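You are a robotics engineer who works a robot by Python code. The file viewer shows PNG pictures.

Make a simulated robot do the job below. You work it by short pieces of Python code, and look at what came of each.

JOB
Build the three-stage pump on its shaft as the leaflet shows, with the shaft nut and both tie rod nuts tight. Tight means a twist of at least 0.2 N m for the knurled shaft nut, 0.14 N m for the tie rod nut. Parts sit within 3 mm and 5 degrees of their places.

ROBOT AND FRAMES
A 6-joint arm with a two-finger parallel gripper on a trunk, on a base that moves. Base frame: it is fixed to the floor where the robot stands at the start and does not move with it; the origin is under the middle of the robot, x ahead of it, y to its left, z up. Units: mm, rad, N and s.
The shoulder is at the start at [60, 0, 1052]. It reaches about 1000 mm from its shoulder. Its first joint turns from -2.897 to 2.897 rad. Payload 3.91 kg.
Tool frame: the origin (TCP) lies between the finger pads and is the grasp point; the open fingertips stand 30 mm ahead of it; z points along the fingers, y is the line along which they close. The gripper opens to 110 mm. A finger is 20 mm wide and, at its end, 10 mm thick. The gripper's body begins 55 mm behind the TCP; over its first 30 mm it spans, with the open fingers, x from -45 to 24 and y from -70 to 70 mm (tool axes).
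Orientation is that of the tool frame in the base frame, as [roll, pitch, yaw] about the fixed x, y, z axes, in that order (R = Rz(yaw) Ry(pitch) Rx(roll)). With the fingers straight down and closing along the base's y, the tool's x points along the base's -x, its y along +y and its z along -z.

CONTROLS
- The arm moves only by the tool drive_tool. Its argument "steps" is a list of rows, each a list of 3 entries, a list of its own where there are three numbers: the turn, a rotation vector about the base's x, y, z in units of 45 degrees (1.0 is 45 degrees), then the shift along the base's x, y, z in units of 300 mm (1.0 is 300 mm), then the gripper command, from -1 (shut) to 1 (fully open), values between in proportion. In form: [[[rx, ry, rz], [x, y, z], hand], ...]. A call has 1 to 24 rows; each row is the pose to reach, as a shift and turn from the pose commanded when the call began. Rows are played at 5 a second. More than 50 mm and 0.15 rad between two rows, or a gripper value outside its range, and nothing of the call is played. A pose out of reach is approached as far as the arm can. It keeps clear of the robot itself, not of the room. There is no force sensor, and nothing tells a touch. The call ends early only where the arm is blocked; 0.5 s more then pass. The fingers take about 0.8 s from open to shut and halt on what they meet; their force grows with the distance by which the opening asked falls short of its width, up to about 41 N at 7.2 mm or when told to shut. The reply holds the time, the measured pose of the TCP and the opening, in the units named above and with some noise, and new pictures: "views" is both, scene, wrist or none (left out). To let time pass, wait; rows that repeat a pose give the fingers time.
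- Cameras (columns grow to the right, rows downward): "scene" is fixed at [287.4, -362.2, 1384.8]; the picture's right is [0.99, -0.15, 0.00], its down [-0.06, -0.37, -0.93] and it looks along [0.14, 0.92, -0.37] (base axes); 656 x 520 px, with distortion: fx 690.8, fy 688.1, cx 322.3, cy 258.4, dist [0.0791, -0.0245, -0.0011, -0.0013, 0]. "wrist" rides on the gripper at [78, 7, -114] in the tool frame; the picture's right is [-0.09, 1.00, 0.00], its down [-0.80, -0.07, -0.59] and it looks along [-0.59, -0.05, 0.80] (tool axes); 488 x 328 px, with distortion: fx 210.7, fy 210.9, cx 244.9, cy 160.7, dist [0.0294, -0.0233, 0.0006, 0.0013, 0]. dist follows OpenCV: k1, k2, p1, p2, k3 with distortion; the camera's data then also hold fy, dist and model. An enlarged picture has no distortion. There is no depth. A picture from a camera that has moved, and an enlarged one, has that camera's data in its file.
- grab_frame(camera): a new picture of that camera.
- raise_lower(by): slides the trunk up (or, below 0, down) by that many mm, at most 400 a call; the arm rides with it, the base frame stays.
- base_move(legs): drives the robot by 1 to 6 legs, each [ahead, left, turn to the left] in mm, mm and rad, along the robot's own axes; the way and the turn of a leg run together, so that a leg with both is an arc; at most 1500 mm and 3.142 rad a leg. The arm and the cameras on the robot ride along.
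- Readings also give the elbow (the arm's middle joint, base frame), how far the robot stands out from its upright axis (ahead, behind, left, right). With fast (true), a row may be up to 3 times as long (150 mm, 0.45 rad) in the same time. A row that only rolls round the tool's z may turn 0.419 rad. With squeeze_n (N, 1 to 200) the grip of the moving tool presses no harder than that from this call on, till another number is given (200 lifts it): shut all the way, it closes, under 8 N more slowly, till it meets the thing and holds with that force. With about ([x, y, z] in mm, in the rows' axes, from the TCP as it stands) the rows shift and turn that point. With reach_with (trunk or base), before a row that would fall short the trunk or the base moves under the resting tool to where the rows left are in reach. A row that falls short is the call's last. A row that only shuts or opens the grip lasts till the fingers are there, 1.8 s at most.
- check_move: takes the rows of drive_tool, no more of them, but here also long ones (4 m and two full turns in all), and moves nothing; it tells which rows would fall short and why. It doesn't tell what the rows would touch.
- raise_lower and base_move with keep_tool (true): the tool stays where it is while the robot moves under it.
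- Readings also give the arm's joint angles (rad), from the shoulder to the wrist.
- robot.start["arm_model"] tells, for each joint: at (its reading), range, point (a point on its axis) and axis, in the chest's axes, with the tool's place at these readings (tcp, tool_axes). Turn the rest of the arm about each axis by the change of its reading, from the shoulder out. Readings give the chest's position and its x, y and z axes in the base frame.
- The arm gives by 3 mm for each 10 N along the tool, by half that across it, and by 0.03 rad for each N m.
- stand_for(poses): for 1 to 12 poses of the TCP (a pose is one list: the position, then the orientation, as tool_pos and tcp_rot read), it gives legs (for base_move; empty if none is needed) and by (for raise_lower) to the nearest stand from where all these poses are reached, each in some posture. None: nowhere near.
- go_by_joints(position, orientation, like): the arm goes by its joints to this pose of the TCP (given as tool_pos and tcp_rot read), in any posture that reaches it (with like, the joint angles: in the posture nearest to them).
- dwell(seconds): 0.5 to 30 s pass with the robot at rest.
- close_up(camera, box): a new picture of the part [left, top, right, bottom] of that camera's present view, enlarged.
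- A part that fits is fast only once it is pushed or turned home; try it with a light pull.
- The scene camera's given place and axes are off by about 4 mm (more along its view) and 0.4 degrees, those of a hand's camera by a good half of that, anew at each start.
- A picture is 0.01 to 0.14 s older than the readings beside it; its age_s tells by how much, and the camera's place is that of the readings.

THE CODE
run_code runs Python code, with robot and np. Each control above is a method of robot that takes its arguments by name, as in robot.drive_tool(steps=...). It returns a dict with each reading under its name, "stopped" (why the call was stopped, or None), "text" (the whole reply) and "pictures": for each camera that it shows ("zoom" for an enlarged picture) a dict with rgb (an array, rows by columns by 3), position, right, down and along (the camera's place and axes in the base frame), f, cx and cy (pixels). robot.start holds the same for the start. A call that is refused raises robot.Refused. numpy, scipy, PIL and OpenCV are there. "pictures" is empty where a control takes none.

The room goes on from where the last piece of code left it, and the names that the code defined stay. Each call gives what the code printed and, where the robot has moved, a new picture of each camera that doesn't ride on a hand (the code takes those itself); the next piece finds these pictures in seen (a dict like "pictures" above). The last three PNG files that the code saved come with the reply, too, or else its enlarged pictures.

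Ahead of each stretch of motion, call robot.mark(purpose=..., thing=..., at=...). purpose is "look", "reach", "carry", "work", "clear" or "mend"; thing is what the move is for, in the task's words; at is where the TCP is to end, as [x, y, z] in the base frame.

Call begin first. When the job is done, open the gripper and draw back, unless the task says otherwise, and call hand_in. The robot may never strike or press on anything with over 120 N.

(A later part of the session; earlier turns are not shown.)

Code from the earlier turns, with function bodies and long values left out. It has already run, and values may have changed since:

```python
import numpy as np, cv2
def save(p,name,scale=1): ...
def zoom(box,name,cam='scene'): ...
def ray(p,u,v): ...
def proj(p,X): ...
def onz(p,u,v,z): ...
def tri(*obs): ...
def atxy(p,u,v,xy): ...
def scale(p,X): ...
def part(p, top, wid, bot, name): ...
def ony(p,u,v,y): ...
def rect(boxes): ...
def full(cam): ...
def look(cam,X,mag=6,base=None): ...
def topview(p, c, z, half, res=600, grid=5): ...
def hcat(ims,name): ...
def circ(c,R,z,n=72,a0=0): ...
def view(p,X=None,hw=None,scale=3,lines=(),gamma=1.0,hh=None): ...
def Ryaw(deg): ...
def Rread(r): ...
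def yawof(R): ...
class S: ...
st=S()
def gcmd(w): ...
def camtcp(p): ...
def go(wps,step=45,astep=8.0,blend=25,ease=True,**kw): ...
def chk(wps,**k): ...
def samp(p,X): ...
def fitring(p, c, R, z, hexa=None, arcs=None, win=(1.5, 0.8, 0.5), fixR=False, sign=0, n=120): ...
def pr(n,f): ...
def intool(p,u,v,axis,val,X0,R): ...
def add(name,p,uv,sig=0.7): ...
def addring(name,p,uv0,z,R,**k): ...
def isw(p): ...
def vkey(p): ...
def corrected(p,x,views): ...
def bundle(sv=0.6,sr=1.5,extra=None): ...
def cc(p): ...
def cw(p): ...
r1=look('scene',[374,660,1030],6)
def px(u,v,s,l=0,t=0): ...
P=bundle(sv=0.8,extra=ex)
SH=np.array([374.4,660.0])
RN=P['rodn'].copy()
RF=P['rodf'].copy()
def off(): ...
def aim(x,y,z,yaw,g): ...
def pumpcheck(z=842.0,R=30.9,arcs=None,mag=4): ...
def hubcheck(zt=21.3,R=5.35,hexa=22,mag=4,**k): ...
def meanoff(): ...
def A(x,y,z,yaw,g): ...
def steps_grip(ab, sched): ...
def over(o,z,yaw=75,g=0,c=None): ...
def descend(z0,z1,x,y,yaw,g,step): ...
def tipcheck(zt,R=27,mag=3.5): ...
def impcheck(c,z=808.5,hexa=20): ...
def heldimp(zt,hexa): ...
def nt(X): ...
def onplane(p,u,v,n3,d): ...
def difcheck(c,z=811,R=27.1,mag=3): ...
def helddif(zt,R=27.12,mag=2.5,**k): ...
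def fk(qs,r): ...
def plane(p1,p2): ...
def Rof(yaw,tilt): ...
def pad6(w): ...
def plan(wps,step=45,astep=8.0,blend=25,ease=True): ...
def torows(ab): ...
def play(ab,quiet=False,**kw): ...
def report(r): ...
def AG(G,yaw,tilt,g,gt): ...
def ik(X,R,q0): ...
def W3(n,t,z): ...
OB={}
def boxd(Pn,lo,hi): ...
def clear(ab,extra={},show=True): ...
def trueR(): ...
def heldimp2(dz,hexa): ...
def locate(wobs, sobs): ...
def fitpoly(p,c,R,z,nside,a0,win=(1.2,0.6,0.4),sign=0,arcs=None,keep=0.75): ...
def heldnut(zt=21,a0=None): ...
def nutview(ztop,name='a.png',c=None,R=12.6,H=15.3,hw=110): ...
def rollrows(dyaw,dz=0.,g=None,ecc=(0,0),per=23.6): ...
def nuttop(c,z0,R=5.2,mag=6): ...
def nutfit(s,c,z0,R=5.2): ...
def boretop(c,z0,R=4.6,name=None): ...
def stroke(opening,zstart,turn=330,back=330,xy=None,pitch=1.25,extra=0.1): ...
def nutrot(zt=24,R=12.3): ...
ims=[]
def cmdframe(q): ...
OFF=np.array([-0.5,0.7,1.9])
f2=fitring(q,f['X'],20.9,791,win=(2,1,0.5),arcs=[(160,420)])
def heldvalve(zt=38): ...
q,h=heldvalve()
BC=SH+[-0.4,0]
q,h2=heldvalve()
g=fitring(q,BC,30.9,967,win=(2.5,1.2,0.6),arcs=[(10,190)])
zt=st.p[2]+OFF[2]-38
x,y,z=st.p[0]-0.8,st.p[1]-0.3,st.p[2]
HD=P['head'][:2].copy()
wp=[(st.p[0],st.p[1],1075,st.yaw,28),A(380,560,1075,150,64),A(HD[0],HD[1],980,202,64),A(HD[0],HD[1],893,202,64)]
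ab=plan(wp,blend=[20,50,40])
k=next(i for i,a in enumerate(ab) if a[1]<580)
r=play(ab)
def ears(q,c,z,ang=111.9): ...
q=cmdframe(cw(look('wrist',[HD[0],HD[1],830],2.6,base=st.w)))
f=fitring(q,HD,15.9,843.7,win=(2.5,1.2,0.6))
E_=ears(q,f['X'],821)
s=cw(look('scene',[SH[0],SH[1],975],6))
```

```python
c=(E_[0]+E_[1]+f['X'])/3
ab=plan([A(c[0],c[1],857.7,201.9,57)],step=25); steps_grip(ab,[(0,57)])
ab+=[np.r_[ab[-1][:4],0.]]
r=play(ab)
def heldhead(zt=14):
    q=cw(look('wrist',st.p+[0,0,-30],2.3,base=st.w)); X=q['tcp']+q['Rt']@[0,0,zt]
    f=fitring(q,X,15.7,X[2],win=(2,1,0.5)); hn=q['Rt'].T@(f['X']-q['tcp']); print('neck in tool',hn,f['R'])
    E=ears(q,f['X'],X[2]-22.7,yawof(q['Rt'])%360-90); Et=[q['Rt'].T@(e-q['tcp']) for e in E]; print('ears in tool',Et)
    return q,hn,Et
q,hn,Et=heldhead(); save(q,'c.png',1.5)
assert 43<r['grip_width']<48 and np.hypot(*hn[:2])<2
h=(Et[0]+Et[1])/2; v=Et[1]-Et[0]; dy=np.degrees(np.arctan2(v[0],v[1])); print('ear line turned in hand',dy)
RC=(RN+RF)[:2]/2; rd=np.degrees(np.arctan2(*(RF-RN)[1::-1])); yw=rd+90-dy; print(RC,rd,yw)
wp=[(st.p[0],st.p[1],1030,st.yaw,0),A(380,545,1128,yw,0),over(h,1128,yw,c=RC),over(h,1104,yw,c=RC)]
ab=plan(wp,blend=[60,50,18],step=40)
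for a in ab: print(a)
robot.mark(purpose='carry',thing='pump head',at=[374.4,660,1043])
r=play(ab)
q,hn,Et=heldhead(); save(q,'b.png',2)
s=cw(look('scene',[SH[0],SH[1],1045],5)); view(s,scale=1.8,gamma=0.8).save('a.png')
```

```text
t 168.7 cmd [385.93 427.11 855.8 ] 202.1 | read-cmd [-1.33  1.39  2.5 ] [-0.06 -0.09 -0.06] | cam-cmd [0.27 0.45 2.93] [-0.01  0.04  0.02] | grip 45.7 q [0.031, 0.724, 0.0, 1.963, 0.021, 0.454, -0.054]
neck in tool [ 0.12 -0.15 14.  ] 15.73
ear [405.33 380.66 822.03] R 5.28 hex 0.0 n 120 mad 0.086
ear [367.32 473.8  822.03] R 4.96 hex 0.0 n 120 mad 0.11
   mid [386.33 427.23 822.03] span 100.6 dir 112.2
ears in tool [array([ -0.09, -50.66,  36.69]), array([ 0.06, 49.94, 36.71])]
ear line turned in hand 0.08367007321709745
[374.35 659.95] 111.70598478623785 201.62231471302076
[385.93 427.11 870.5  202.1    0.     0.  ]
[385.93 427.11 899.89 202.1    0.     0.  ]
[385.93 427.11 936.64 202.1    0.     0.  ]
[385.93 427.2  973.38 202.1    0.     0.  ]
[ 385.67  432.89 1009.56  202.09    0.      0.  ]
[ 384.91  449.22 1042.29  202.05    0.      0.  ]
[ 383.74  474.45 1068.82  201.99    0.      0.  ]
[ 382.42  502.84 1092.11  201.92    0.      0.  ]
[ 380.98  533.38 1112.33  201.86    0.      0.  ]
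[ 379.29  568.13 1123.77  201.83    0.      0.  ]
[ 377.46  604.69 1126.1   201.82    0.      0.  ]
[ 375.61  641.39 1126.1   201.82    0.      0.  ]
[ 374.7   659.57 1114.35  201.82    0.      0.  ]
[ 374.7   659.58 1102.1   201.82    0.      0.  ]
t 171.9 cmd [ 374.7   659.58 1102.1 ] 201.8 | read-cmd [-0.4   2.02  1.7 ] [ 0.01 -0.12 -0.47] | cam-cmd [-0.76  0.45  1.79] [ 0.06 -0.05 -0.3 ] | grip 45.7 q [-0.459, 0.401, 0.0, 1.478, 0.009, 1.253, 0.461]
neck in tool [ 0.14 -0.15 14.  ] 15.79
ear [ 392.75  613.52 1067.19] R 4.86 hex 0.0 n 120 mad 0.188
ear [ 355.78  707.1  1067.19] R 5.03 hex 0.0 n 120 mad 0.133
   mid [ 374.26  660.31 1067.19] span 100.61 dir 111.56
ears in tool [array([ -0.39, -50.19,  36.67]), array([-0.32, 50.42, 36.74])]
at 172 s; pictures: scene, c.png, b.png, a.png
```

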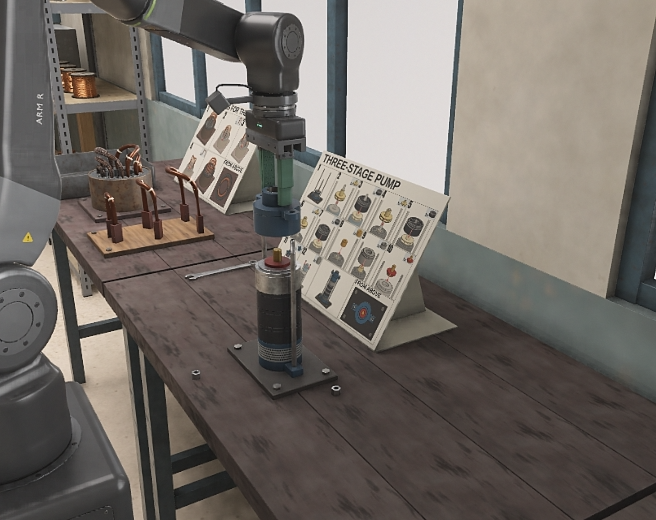

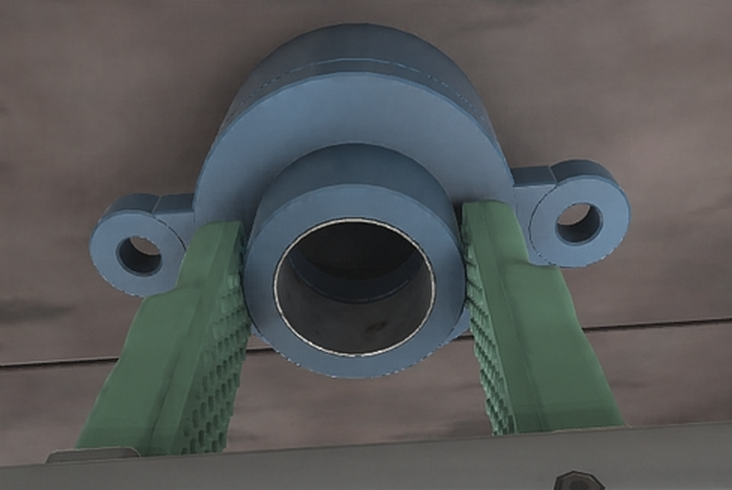

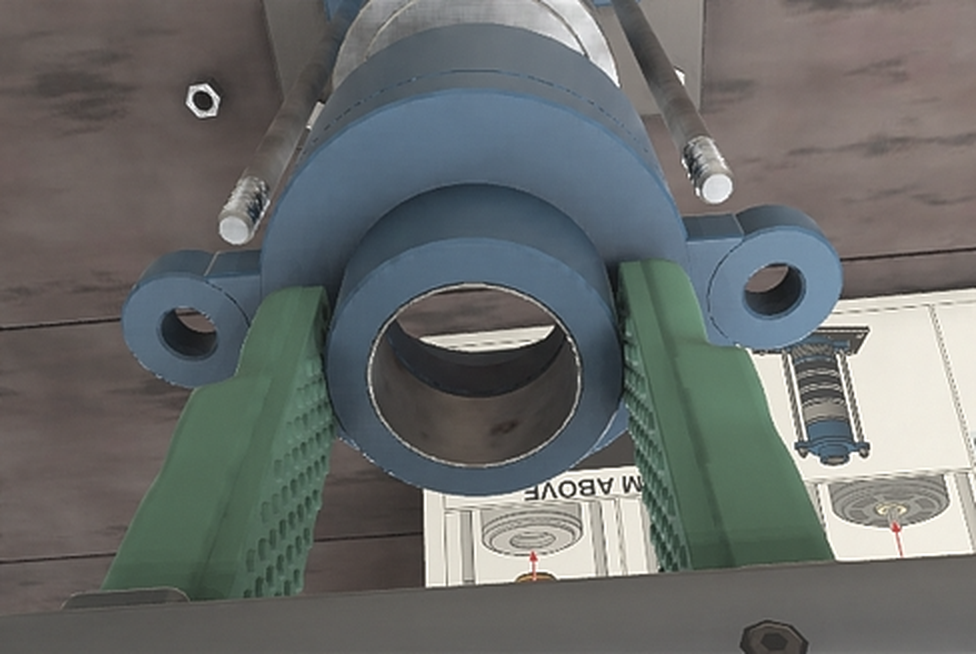

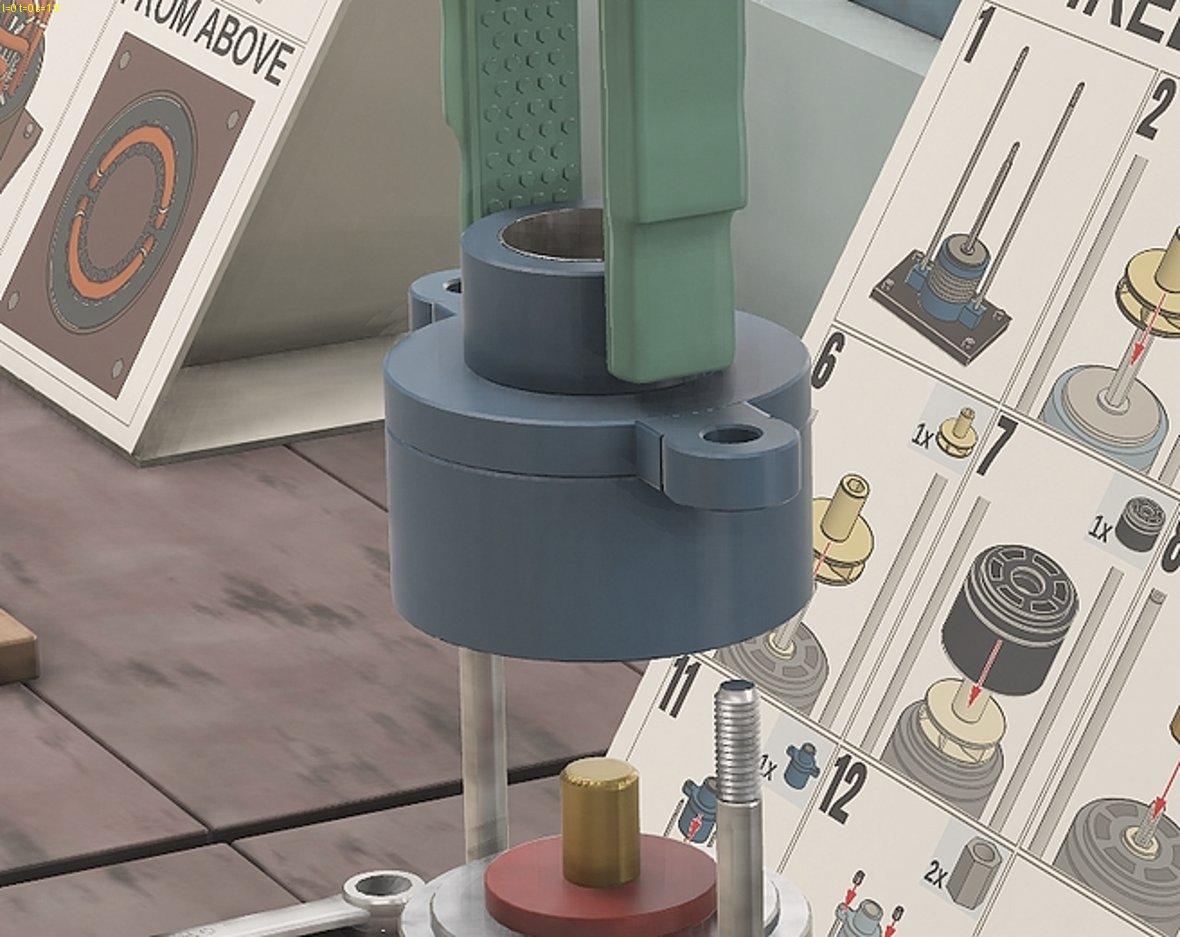

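```python
obs=[]; Ec=[]
for Rp,e_ in ((RN,Et[0]),(RF,Et[1])):
    t=cw(look('wrist',[Rp[0],Rp[1],1048],5,base=st.w))
    g=fitring(t,Rp[:2],3.0,1023.5,win=(1.5,0.8,0.4),sign=-1); pr('rod',g); obs.append((t,g['uv'],Rp))
    Xe=t['tcp']+t['Rt']@e_
    fe=fitring(t,Xe,5.7,Xe[2],win=(0.5,0.3),sign=1); pr('ear',fe); Ec.append((t,fe['uv']))
    obs_im=view(t,scale=1.4,lines=[circ(g['X'],3,1023.5),circ(fe['X'],fe['R'],Xe[2])])
    ims=[obs_im] if len(Ec)==1 else ims+[obs_im]
hcat(ims,'b.png')
# ear depth from their known span of 100 mm
def earsat(z): return [intool(t,*uv,2,z,t['tcp'],t['Rt']) for t,uv in Ec]
z=36.7; E=earsat(z); z=(z+112.5)*100/np.linalg.norm(E[1]-E[0])-112.5; E=earsat(z); print('ears in tool',E)
X=locate(obs,[(s,px(733,435,1.8),E[0])])
Rt=obs[0][0]['Rt']; Ew=[X+Rt@e for e in E]; print('ears world',Ew,'rods',RN,RF)
Rtool=[intool(t,*uv,2,X[2]-1023.5,t['tcp'],t['Rt']) for t,uv,_ in obs]; print('rods in tool',Rtool)
```

```text
rod [ 392.58  611.79 1023.5 ] R 2.99 hex 0.0 n 120 mad 0.028
ear [ 392.62  613.15 1067.19] R 5.4 hex 0.0 n 119 mad 0.022
rod [ 355.44  705.1  1023.5 ] R 3.01 hex 0.0 n 120 mad 0.035
ear [ 356.21  707.05 1067.18] R 5.39 hex 0.0 n 120 mad 0.02
ears in tool [array([  0.39, -50.06,  35.64]), array([-0.1 , 49.94, 35.64])]
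true tcp [ 374.69  661.63 1103.08] minus cmd [-0.01  2.04  0.98] res [ 0.94 -0.97 -0.5  -0.71 -2.18  1.36  0.49  1.34 -0.92]
ears world [array([ 392.72,  614.96, 1067.41]), array([ 356.5 ,  708.17, 1067.47])] rods [ 392.81  613.58 1023.49] [ 355.89  706.33 1023.53]
rods in tool [array([  0.78, -51.49,  79.58]), array([ 1.15, 48.52, 79.58])]
at 172 s; pictures: b.png
```

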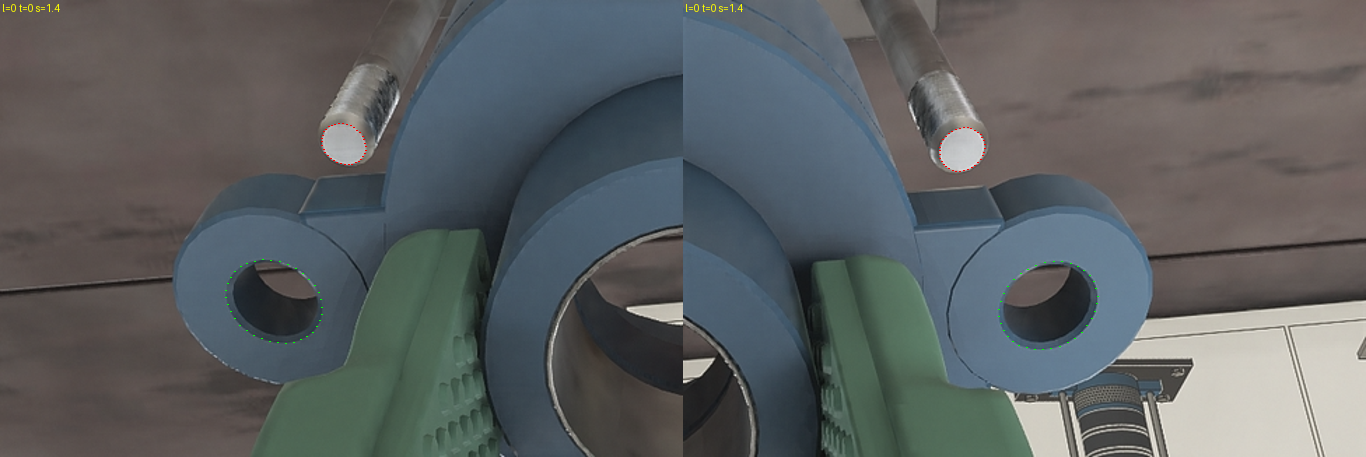

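```python
x,y,z,yw=st.p[0]-0.26,st.p[1]-1.6,st.p[2],st.yaw+0.47
r=play([np.array([x,y,z-dz_,yw,0]) for dz_ in (5,15,25,30,32)])
obs=[]; ims=[]
for Rp,e_ in ((RN,E[0]),(RF,E[1])):
    t=cw(look('wrist',[Rp[0],Rp[1],1030],6,base=st.w)); obs.append(t)
    d=st.p+[0,2.0,1.0]-t['tcp']
    ims.append(view(t,scale=1.4,lines=[circ(Rp-d,3,1023.5-d[2])]))
hcat(ims,'b.png')
s=cw(look('scene',[SH[0],SH[1],1015],6)); view(s,scale=1.8,gamma=0.8,lines=[circ(RN,5.4,1035.4),circ(RN,11.5,1025.8),circ(RF,11.5,1034.8),circ(SH,37,993,144)]).save('a.png')
```

```text
t 173.1 cmd [ 374.44  657.98 1070.1 ] 202.3 | read-cmd [-0.74  1.62  0.5 ] [-0.05 -0.27 -0.43] | cam-cmd [0.95 0.92 1.5 ] [-0.03  0.07 -0.26] | grip 45.7 q [-0.457, 0.436, 0.0, 1.531, 0.009, 1.168, 0.449]
at 173 s; pictures: scene, b.png, a.png
```

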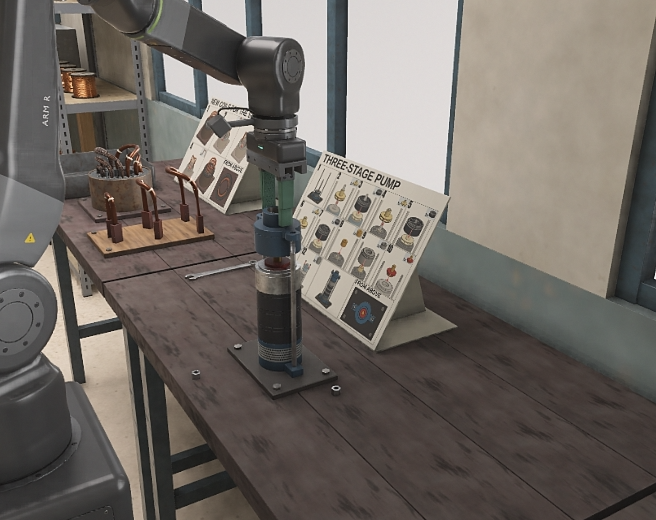

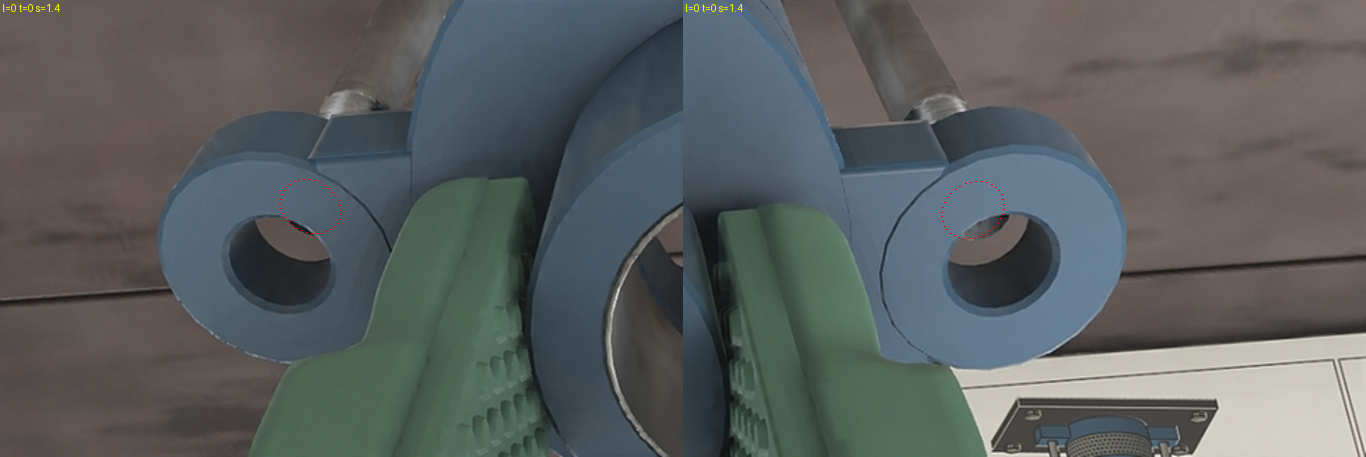

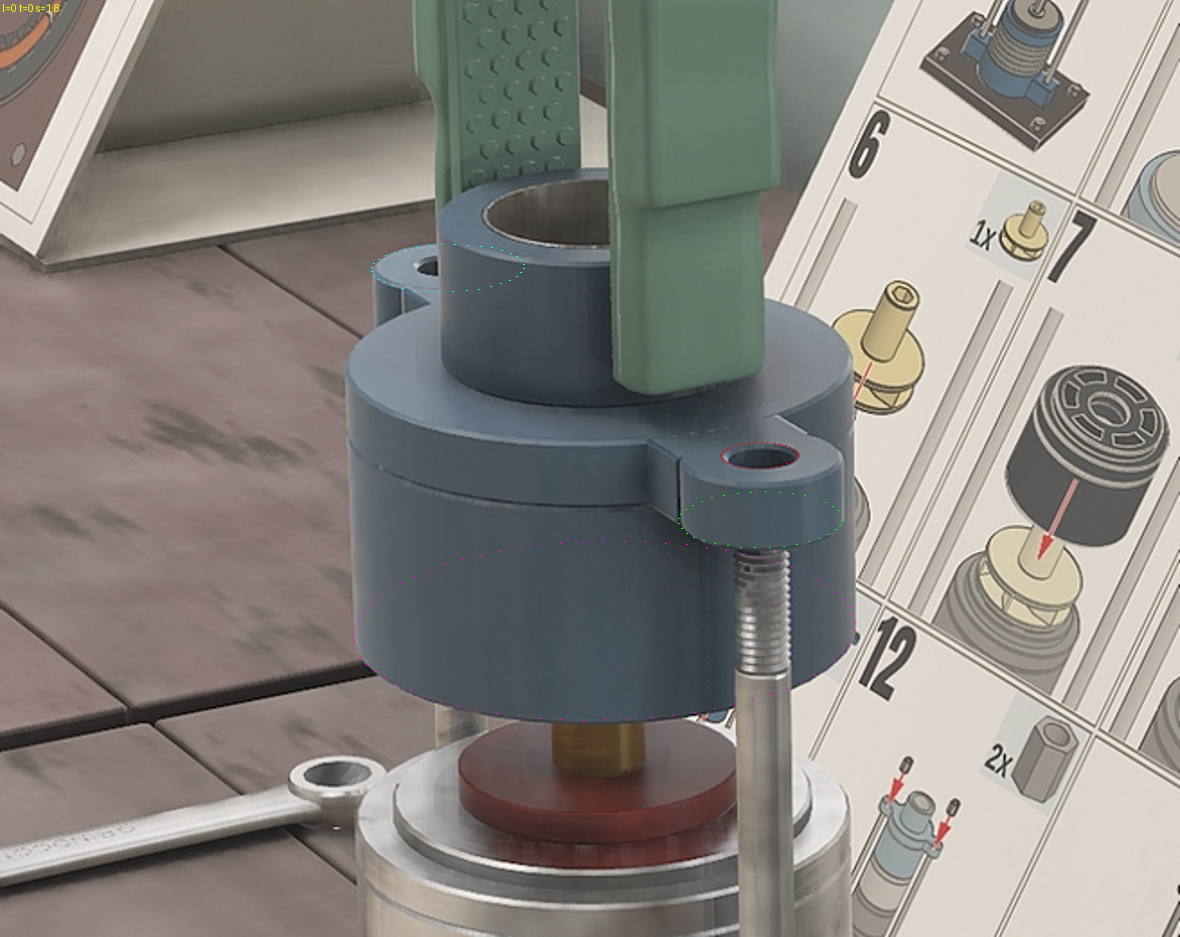

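```python
x,y,z=st.p[0]-0.3,st.p[1],st.p[2]
r=play([np.array([x,y,z-dz_,st.yaw,0]) for dz_ in (2,5,9,15,21,25,27.5,29.3)])
s=cw(look('scene',[SH[0],SH[1],995],6)); view(s,scale=1.8,gamma=0.8,lines=[circ(RN,5.4,1007),circ(SH,37,964.6,144),circ(RF,11.5,1006.4)]).save('a.png')
q=cw(look('wrist',st.p+[0,0,-30],2.3,base=st.w)); save(q,'b.png',1.8)
N1=P['nut1'].copy(); N2=P['nut2'].copy()
ims=[]
for c in (N1,N2):
    s=cw(look('scene',c,6)); f=fitring(s,c,4.6,c[2],win=(2,1,0.5),sign=1); pr('bore',f)
    for h0 in (0,20,40):
        g=fitring(s,f['X'],6.3,c[2],hexa=h0,win=(1.0,0.6,0.4)); pr('hex',g)
    ims.append(topview(s,f['X'],c[2],12,500))
hcat(ims,'c.png')
```

```text
t 174.9 cmd [ 374.14  657.98 1040.8 ] 202.3 | read-cmd [-0.84  0.52  8.1 ] [ 0.18 -0.36 -0.31] | cam-cmd [-0.67  1.35  9.21] [ 0.23 -0.32 -0.26] | grip 45.7 q [-0.457, 0.464, 0.0, 1.564, 0.007, 1.103, 0.45]
bore [452.61 558.85 789.22] R 4.3 hex 0.0 n 120 mad 0.077
hex [452.61 558.79 789.22] R 6.59 hex -6.2 n 90 mad 0.063
hex [452.61 558.8  789.22] R 6.59 hex -6.1 n 90 mad 0.058
hex [452.61 558.79 789.22] R 6.59 hex 53.8 n 90 mad 0.064
bore [233.38 641.9  789.21] R 4.28 hex 0.0 n 120 mad 0.069
hex [233.39 641.91 789.21] R 6.6 hex -23.8 n 84 mad 0.117
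hex [233.58 641.83 789.21] R 6.7 hex 36.4 n 90 mad 0.093
hex [233.56 641.83 789.21] R 6.68 hex 36.6 n 90 mad 0.082
at 175 s; pictures: scene, a.png, b.png, c.png
```

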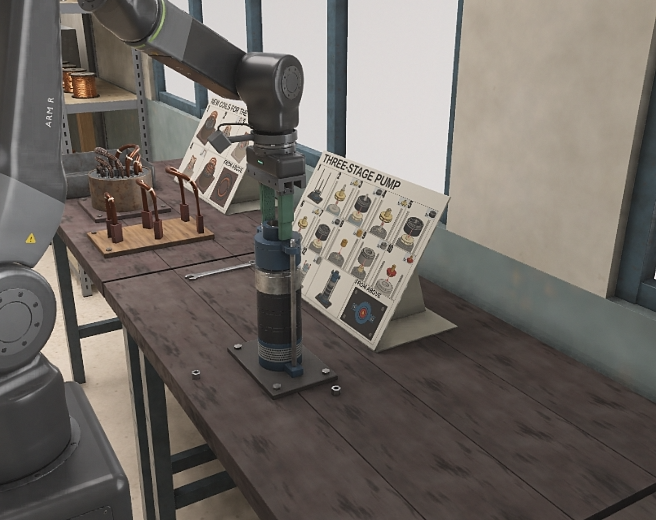

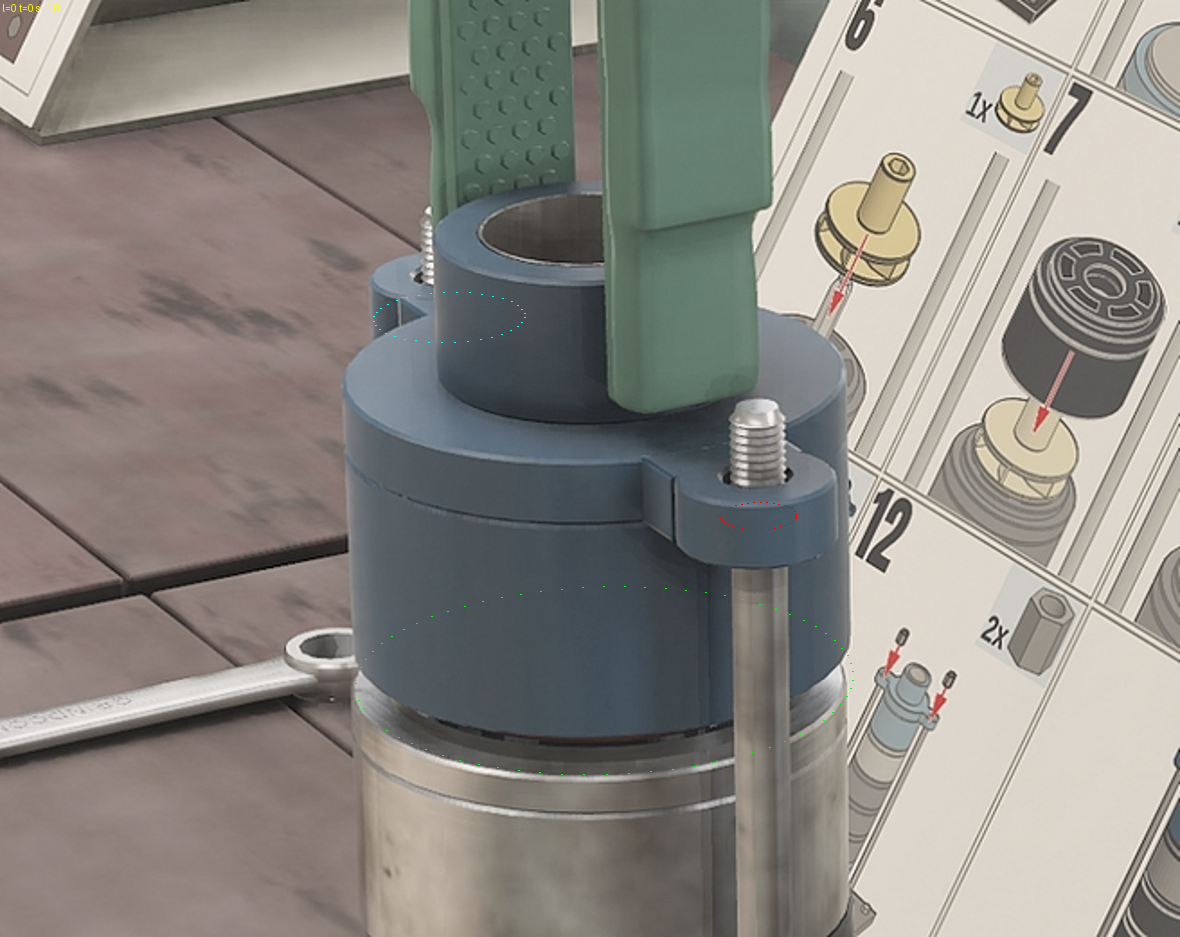

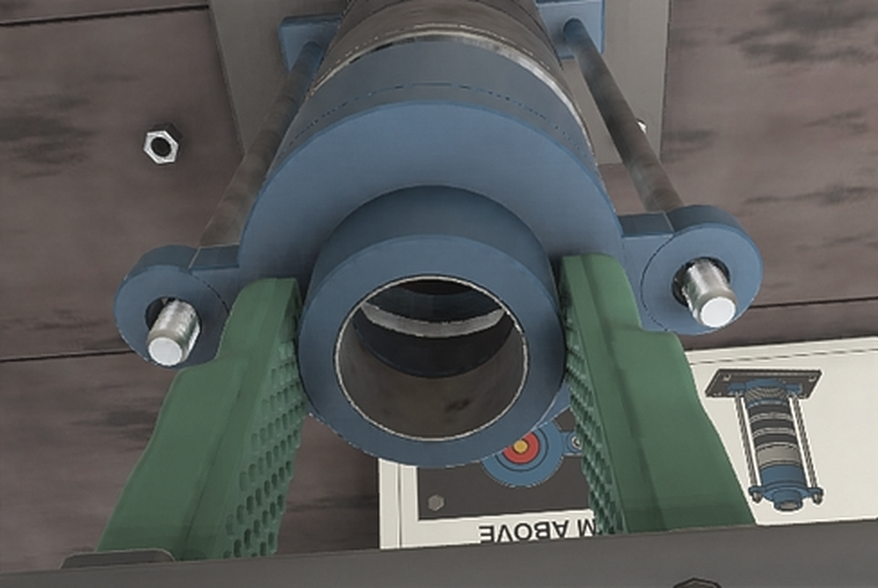

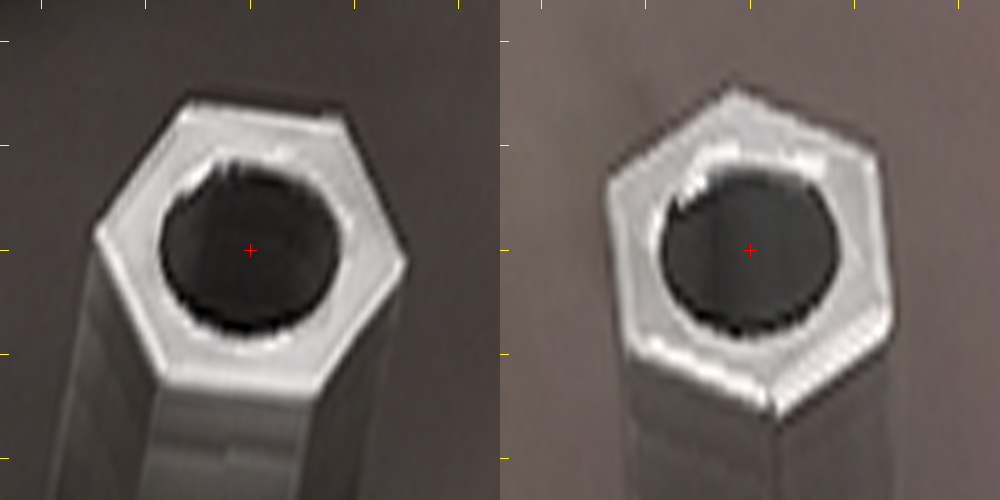

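```python
obs=[]; Ec=[]; ims=[]
for Rp,e_ in ((RN,E[0]),(RF,E[1])):
    t=cw(look('wrist',[Rp[0],Rp[1],1017],6,base=st.w)); y=yawof(t['Rt'])
    g=fitring(t,Rp[:2],3.0,1023.5,win=(2,1.2,0.6,0.3),sign=-1); pr('rod',g); obs.append((t,g['uv'],Rp))
    Xe=t['tcp']+t['Rt']@e_
    fe=fitring(t,Xe,5.4,Xe[2],win=(0.5,0.3),sign=1,arcs=[(y-100,y+100)],fixR=True); pr('ear',fe); Ec.append((t,fe['uv']))
    ims.append(view(t,scale=1.6,gamma=0.7,lines=[circ(g['X'],3,1023.5),circ(fe['X'],fe['R'],Xe[2])]))
hcat(ims,'b.png')
z=35.6; E2=earsat(z); print('span',np.linalg.norm(E2[1]-E2[0]),'ears in tool',E2)
def rodsat(z): return [intool(t,*uv,2,z,t['tcp'],t['Rt']) for t,uv,_ in obs]
z=25; R2=rodsat(z); z=(z+112.5)*100/np.linalg.norm(R2[1]-R2[0])-112.5; R2=rodsat(z); print('rods in tool',R2)
print('rod-ear world',[(t['Rt']@(a-b))[:2] for a,b in zip(R2,E2)])
s=cw(look('scene',[RN[0],RN[1],1005],6)); view(s,[RN[0],RN[1],1008],75,7,gamma=0.7,lines=[circ(RN,4,1003.5),circ(RN,11.5,1003.8),circ(RN,5.4,1013.4)]).save('a.png')
view(cw(r1),[RN[0],RN[1],1008],70,7).save('c.png')
```

```text
rod [ 393.1   613.79 1023.5 ] R 2.99 hex 0.0 n 120 mad 0.017
ear [ 392.23  612.94 1014.29] R 5.4 hex 0.0 n 65 mad 0.037
rod [ 355.87  707.28 1023.5 ] R 2.99 hex 0.0 n 120 mad 0.016
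ear [ 355.14  705.86 1014.45] R 5.4 hex 0.0 n 66 mad 0.036
span 100.02980546394431 ears in tool [array([  0.26, -50.08,  35.6 ]), array([-0.19, 49.95, 35.6 ])]
rods in tool [array([ -0.51, -49.28,  25.65]), array([-0.94, 50.72, 25.65])]
rod-ear world [array([0.35, 0.99]), array([0.35, 0.96])]
at 175 s; pictures: b.png, a.png, c.png
```

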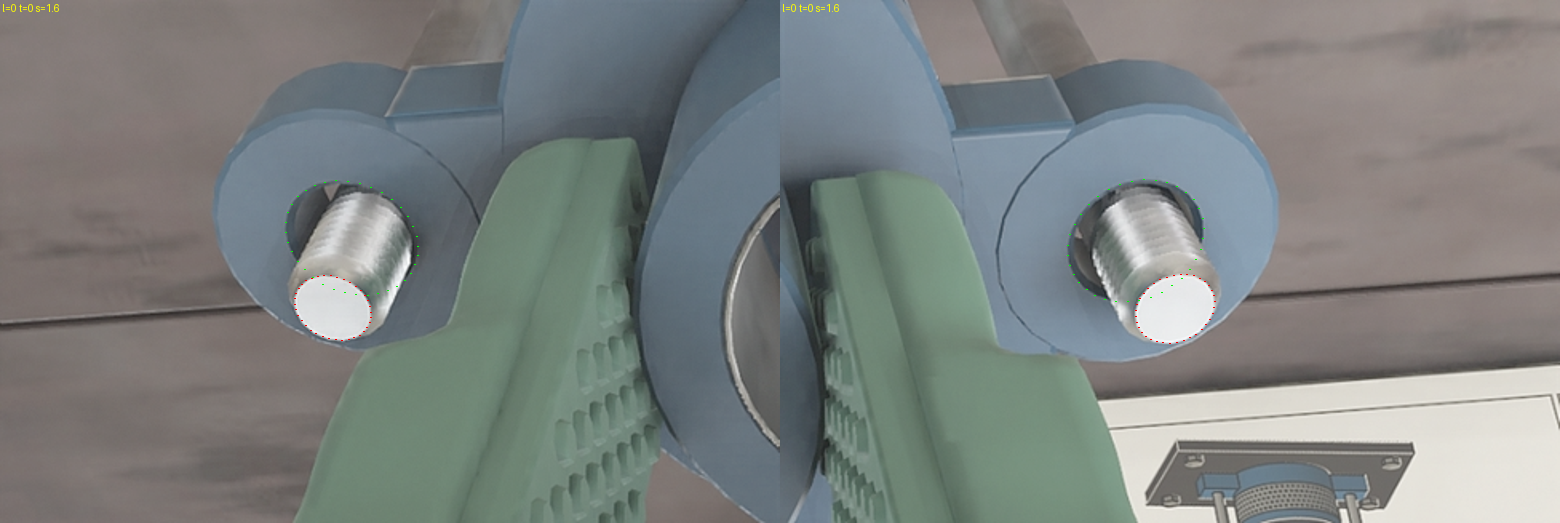

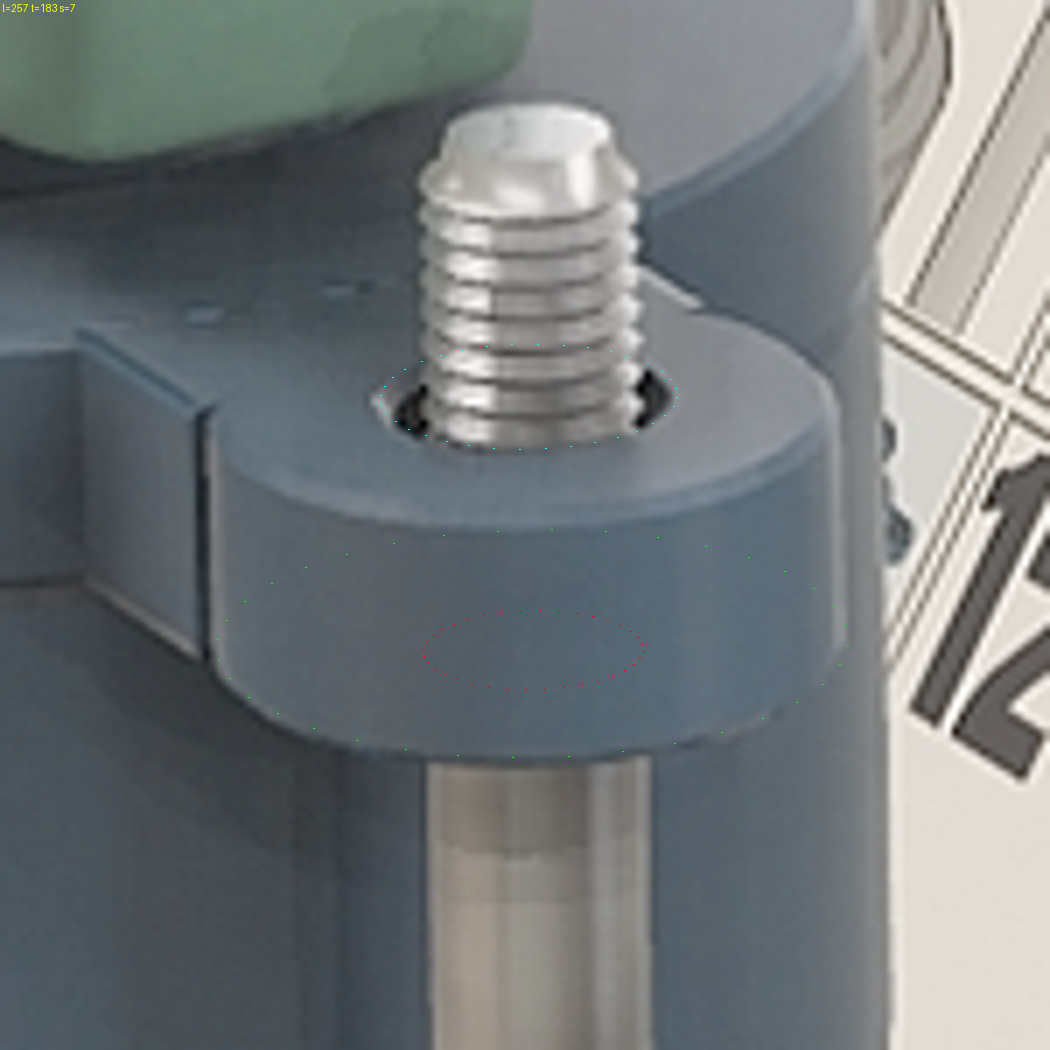

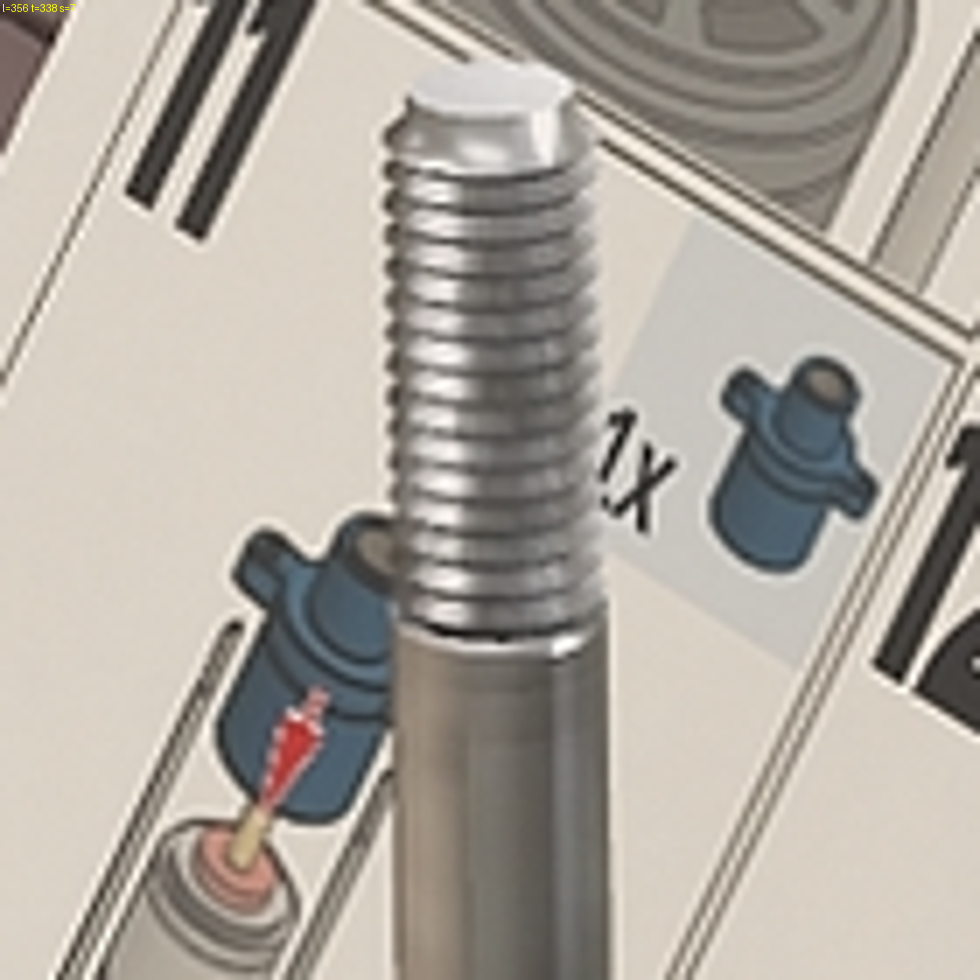

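```python
robot.mark(purpose='mend',thing='pump head',at=[374.4,660,1043])
x,y,z=st.p
r=play([np.array([x,y,z+4,st.yaw,0]),np.array([x+0.1,y+0.3,z+8,st.yaw,0]),np.array([x+0.35,y+1.0,z+8.5,st.yaw,0])])
def earrod():
    global obs,Ec
    obs=[]; Ec=[]; ims=[]
    for Rp,e_ in ((RN,E[0]),(RF,E[1])):
        t=cw(look('wrist',[Rp[0],Rp[1],1017],6,base=st.w)); y=yawof(t['Rt'])
        g=fitring(t,Rp[:2],3.0,1023.5,win=(2,1.2,0.6,0.3),sign=-1); obs.append((t,g['uv'],Rp))
        Xe=t['tcp']+t['Rt']@e_
        fe=fitring(t,Xe,5.4,Xe[2],win=(0.5,0.3),sign=1,arcs=[(y-100,y+100)],fixR=True); Ec.append((t,fe['uv'])); print(g['R'],g['mad'],fe['mad'])
        ims.append(view(t,scale=1.4,gamma=0.7,lines=[circ(g['X'],3,1023.5),circ(fe['X'],fe['R'],Xe[2])]))
    hcat(ims,'b.png')
    E2=earsat(35.6); R2=rodsat(25); z=(25+112.5)*100/np.linalg.norm(R2[1]-R2[0])-112.5; R2=rodsat(z)
    d=[(t['Rt']@(a-b))[:2] for a,b in zip(R2,E2)]; print('ear top z',1023.5-(35.6-z),'rod-ear world',d); return np.mean(d,0),1023.5-(35.6-z)
e,ze=earrod()
```

```text
t 175.8 cmd [ 374.49  658.98 1049.3 ] 202.3 | read-cmd [-1.89  0.12  1.3 ] [-0.16 -0.   -0.43] | cam-cmd [0.38 0.36 1.55] [ 0.06 -0.03 -0.23] | grip 45.7 q [-0.459, 0.463, 0.0, 1.56, 0.009, 1.112, 0.45]
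3.0 0.017 0.04
3.01 0.017 0.02
ear top z 1013.9792114887631 rod-ear world [array([0.05, 0.42]), array([0.13, 0.39])]
at 176 s; pictures: scene, b.png
```

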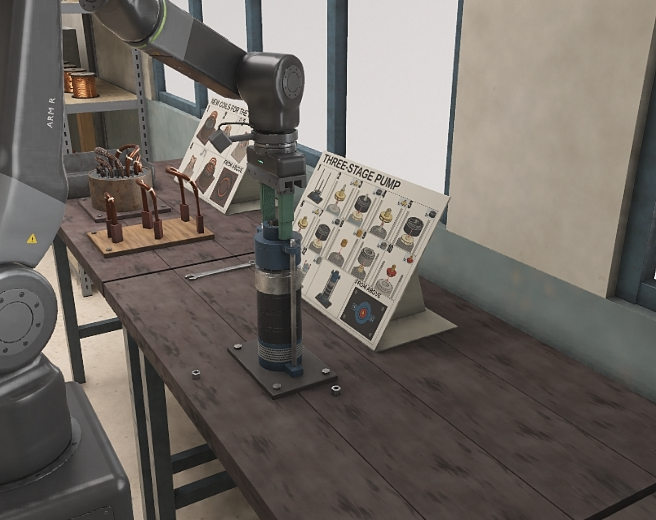

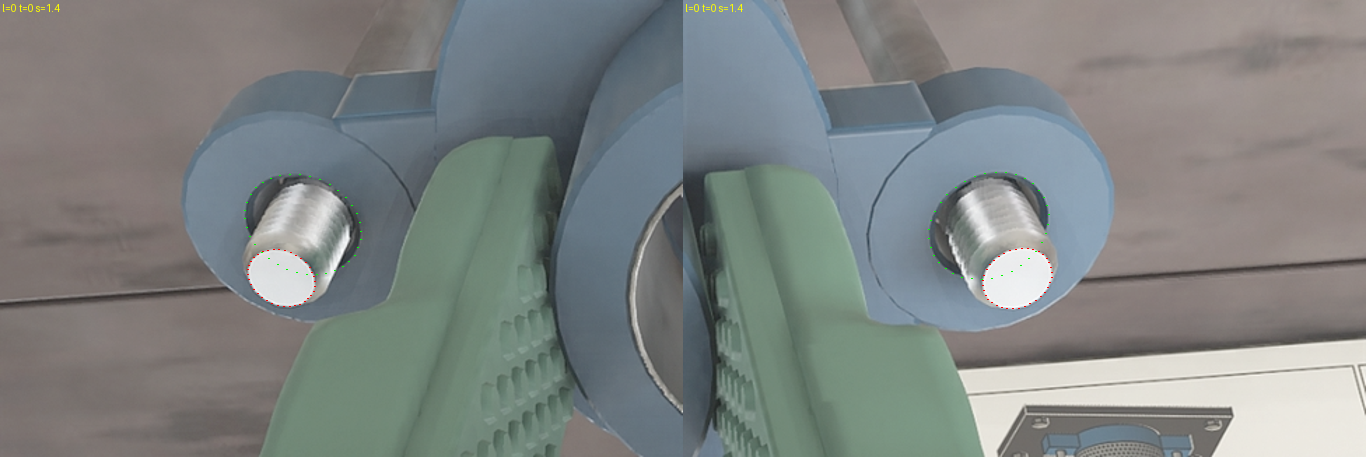

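```python
robot.mark(purpose='carry',thing='pump head',at=[374.4,660,1042])
x,y,z=st.p[0]+e[0],st.p[1]+e[1],st.p[2]
r=play([np.array([x,y,z-dz_,st.yaw,0]) for dz_ in (0.3,2,4,6,7.3,8.2)])
e,ze=earrod()
s=cw(look('scene',[SH[0],SH[1],995],6)); view(s,scale=1.8,gamma=0.8,lines=[circ(RN,5.4,ze),circ(SH,37,964.6,144)]).save('a.png')
```

```text
t 177.2 cmd [ 374.58  659.39 1041.1 ] 202.3 | read-cmd [-1.58  0.01  0.8 ] [-0.01 -0.07 -0.43] | cam-cmd [0.06 0.61 1.54] [ 0.15  0.09 -0.24] | grip 45.7 q [-0.459, 0.473, 0.0, 1.569, 0.01, 1.093, 0.449]
2.96 0.015 0.047
2.98 0.017 0.029
ear top z 1007.1720905116463 rod-ear world [array([-0.01, -0.17]), array([ 0.09, -0.22])]
at 177 s; pictures: scene, b.png, a.png
```

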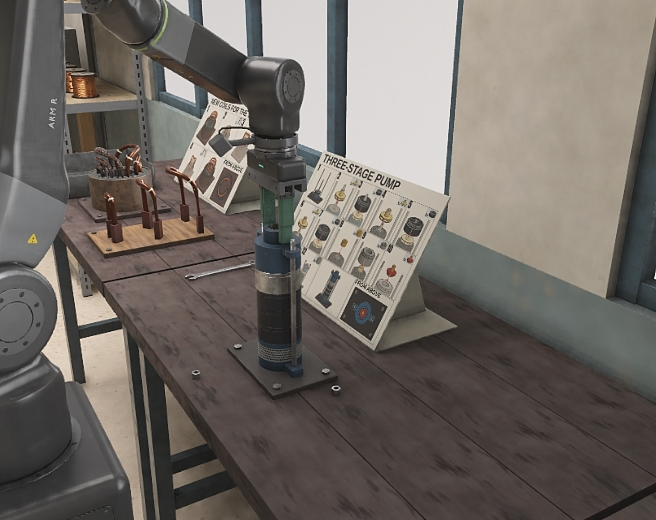

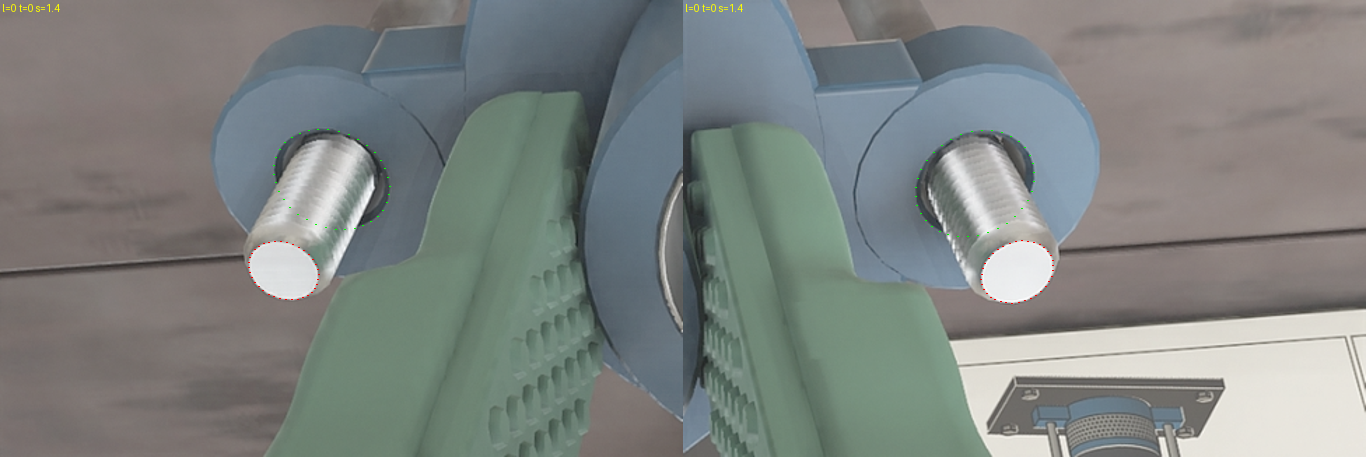

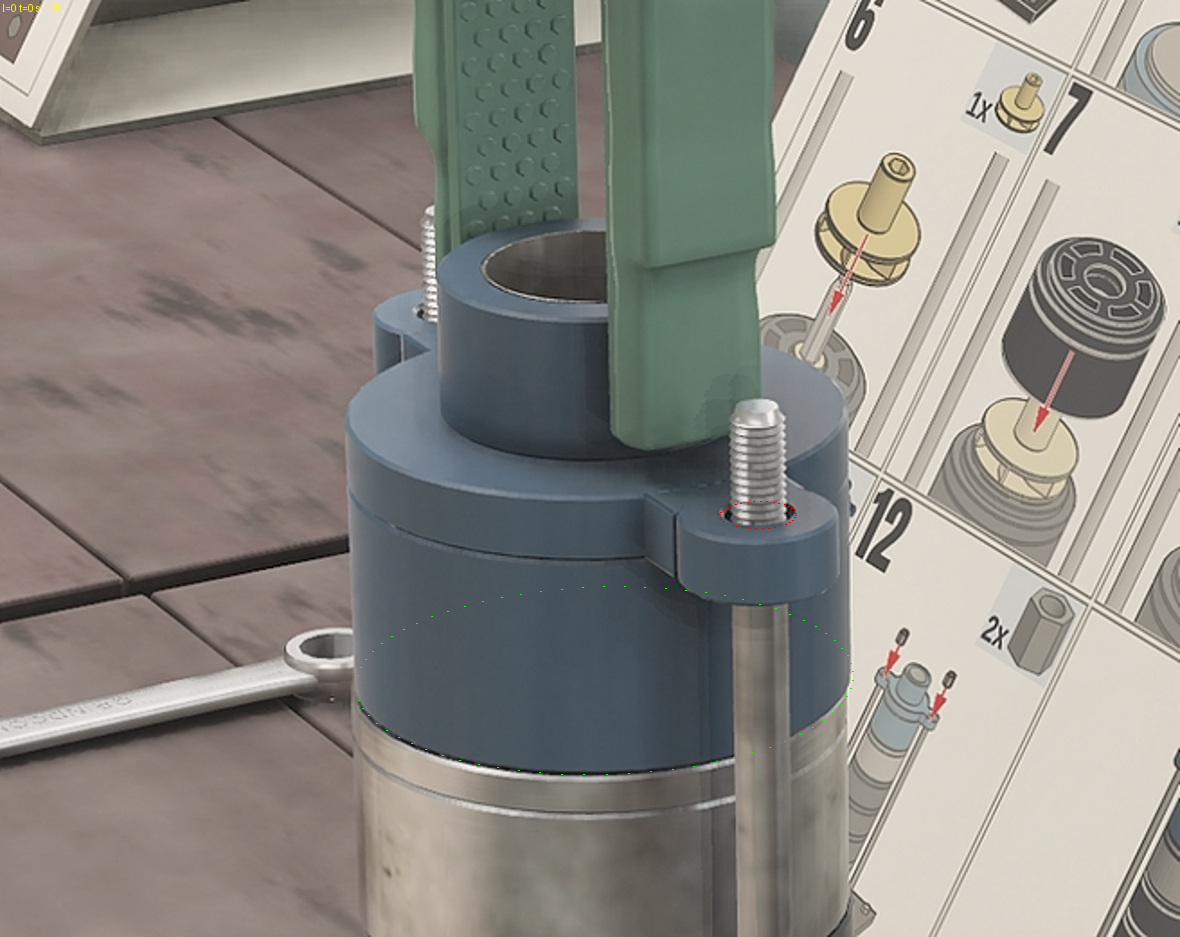

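```python
OB['stack']=np.concatenate([circ(SH,37,z,48) for z in np.r_[np.arange(790,1007,6.),1007]]+[circ(SH,23,z,48) for z in (1012,1018,1024,1029.7)]+[circ(SH,30,1007,36)]+[circ(c,11.5,z,16) for c in (RN,RF) for z in (997,1007)])
OFF=np.array([-0.3,0.7,1.6])
N2=np.array([233.5,641.9,789.2]); N1=np.array([452.6,558.8,789.2])
wp=[(st.p[0],st.p[1],1082,st.yaw,56),A(245,643,1075,245,26),A(N2[0],N2[1],950,276.4,26),A(N2[0],N2[1],842,276.4,26)]
ab=plan(wp,blend=[12,50,40]); k=next(i for i,a in enumerate(ab) if a[0]<330); steps_grip(ab,[(0,56),(k,26)])
for a in ab: print(a)
w=clear(ab+[A(N2[0],N2[1],811,276.4,24)])
print(robot.check_move(steps=torows(ab+[A(N2[0],N2[1],811,276.4,24)]))['text'])
```

```text
[ 374.58  659.39 1059.05  202.29   56.      0.  ]
[ 363.54  657.93 1081.23  205.96   56.      0.  ]
[ 339.5   654.75 1079.67  213.94   56.      0.  ]
[ 315.46  651.57 1078.07  221.92   26.      0.  ]
[ 291.49  648.41 1076.35  229.9    26.      0.  ]
[ 270.09  645.59 1070.98  237.88   26.      0.  ]
[ 253.62  643.45 1058.56  245.86   26.      0.  ]
[ 243.15  642.14 1037.57  253.84   26.      0.  ]
[ 239.21  641.72 1007.26  261.82   26.      0.  ]
[236.29 641.44 974.2  269.8   26.     0.  ]
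[234.07 641.23 930.17 275.85  26.     0.  ]
[233.8  641.2  885.29 276.6   26.     0.  ]
[233.8  641.2  855.36 276.6   26.     0.  ]
[233.8 641.2 840.4 276.6  26.    0. ]
15 rows; near: {('rods', 'finger'): (np.float64(7.8), 0), ('stack', 'finger'): (np.float64(4.9), 0)} q min [-0.73  0.25  0.    1.54  0.01  0.29 -0.6 ] q max [-0.46  0.83  0.    2.02  0.03  1.2   0.45]
every row is in reach
at 177 s; pictures: scene
```

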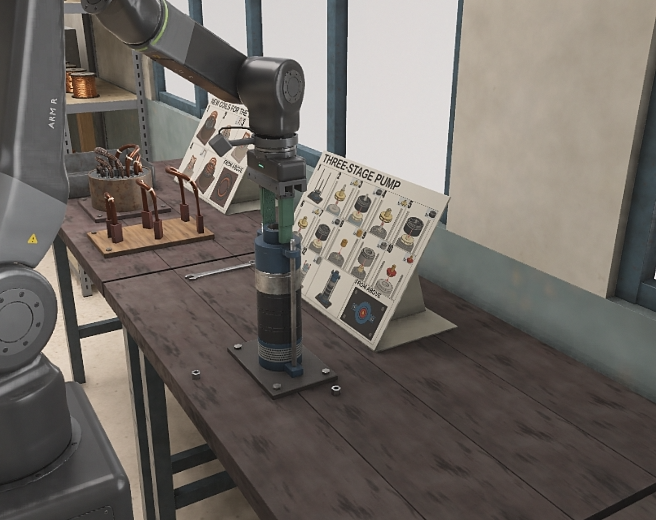

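```python
robot.mark(purpose='clear',thing='pump head',at=[374.4,660,1082])
play([np.r_[st.p,st.yaw,54.]],quiet=True)
steps_grip(ab,[(0,54),(k,26)])
robot.mark(purpose='reach',thing='tie rod nut',at=[233.5,641.9,811])
r=play(ab)
def hexnut(q,c,z,h0s=(0,20,40),arcs=None):
    f=fitring(q,c,4.5,z,win=(2.5,1.2,0.6),sign=1); pr('bore',f); best=None
    for h0 in h0s:
        g=fitpoly(q,f['X'],6.3,z,6,h0,win=(1.0,0.6,0.3),sign=-1,arcs=arcs)
        if best is None or g['mad']<best['mad']: best=g
    pr('hex',best); return f,best
q=cmdframe(cw(look('wrist',N2,6,base=st.w))); f,g=hexnut(q,N2,789.2)
hcat([view(q,scale=1.6),topview(q,f['X'],789.2,11,520)],'b.png')
s=cw(look('scene',[SH[0],SH[1],995],6)); view(s,scale=1.6,gamma=0.8,lines=[circ(RN,5.4,1007),circ(SH,37,964.6,144)]).save('a.png')
```

```text
t 181.3 cmd [233.8 641.2 840.4] 276.6 | read-cmd [-1.5  0.9  1.7] [ 0.1   0.16 -0.19] | cam-cmd [-1.13  0.69  0.13] [-0.21  0.14 -0.2 ] | grip 25.8 q [-0.733, 0.747, 0.0, 2.023, 0.024, 0.365, -0.595]
bore [233.97 642.13 789.2 ] R 4.41 hex 0.0 n 120 mad 0.052
hex [234.21 641.92 789.2 ] R 6.33 hex 35.7 n 138 mad 0.035
at 181 s; pictures: scene, b.png, a.png
```

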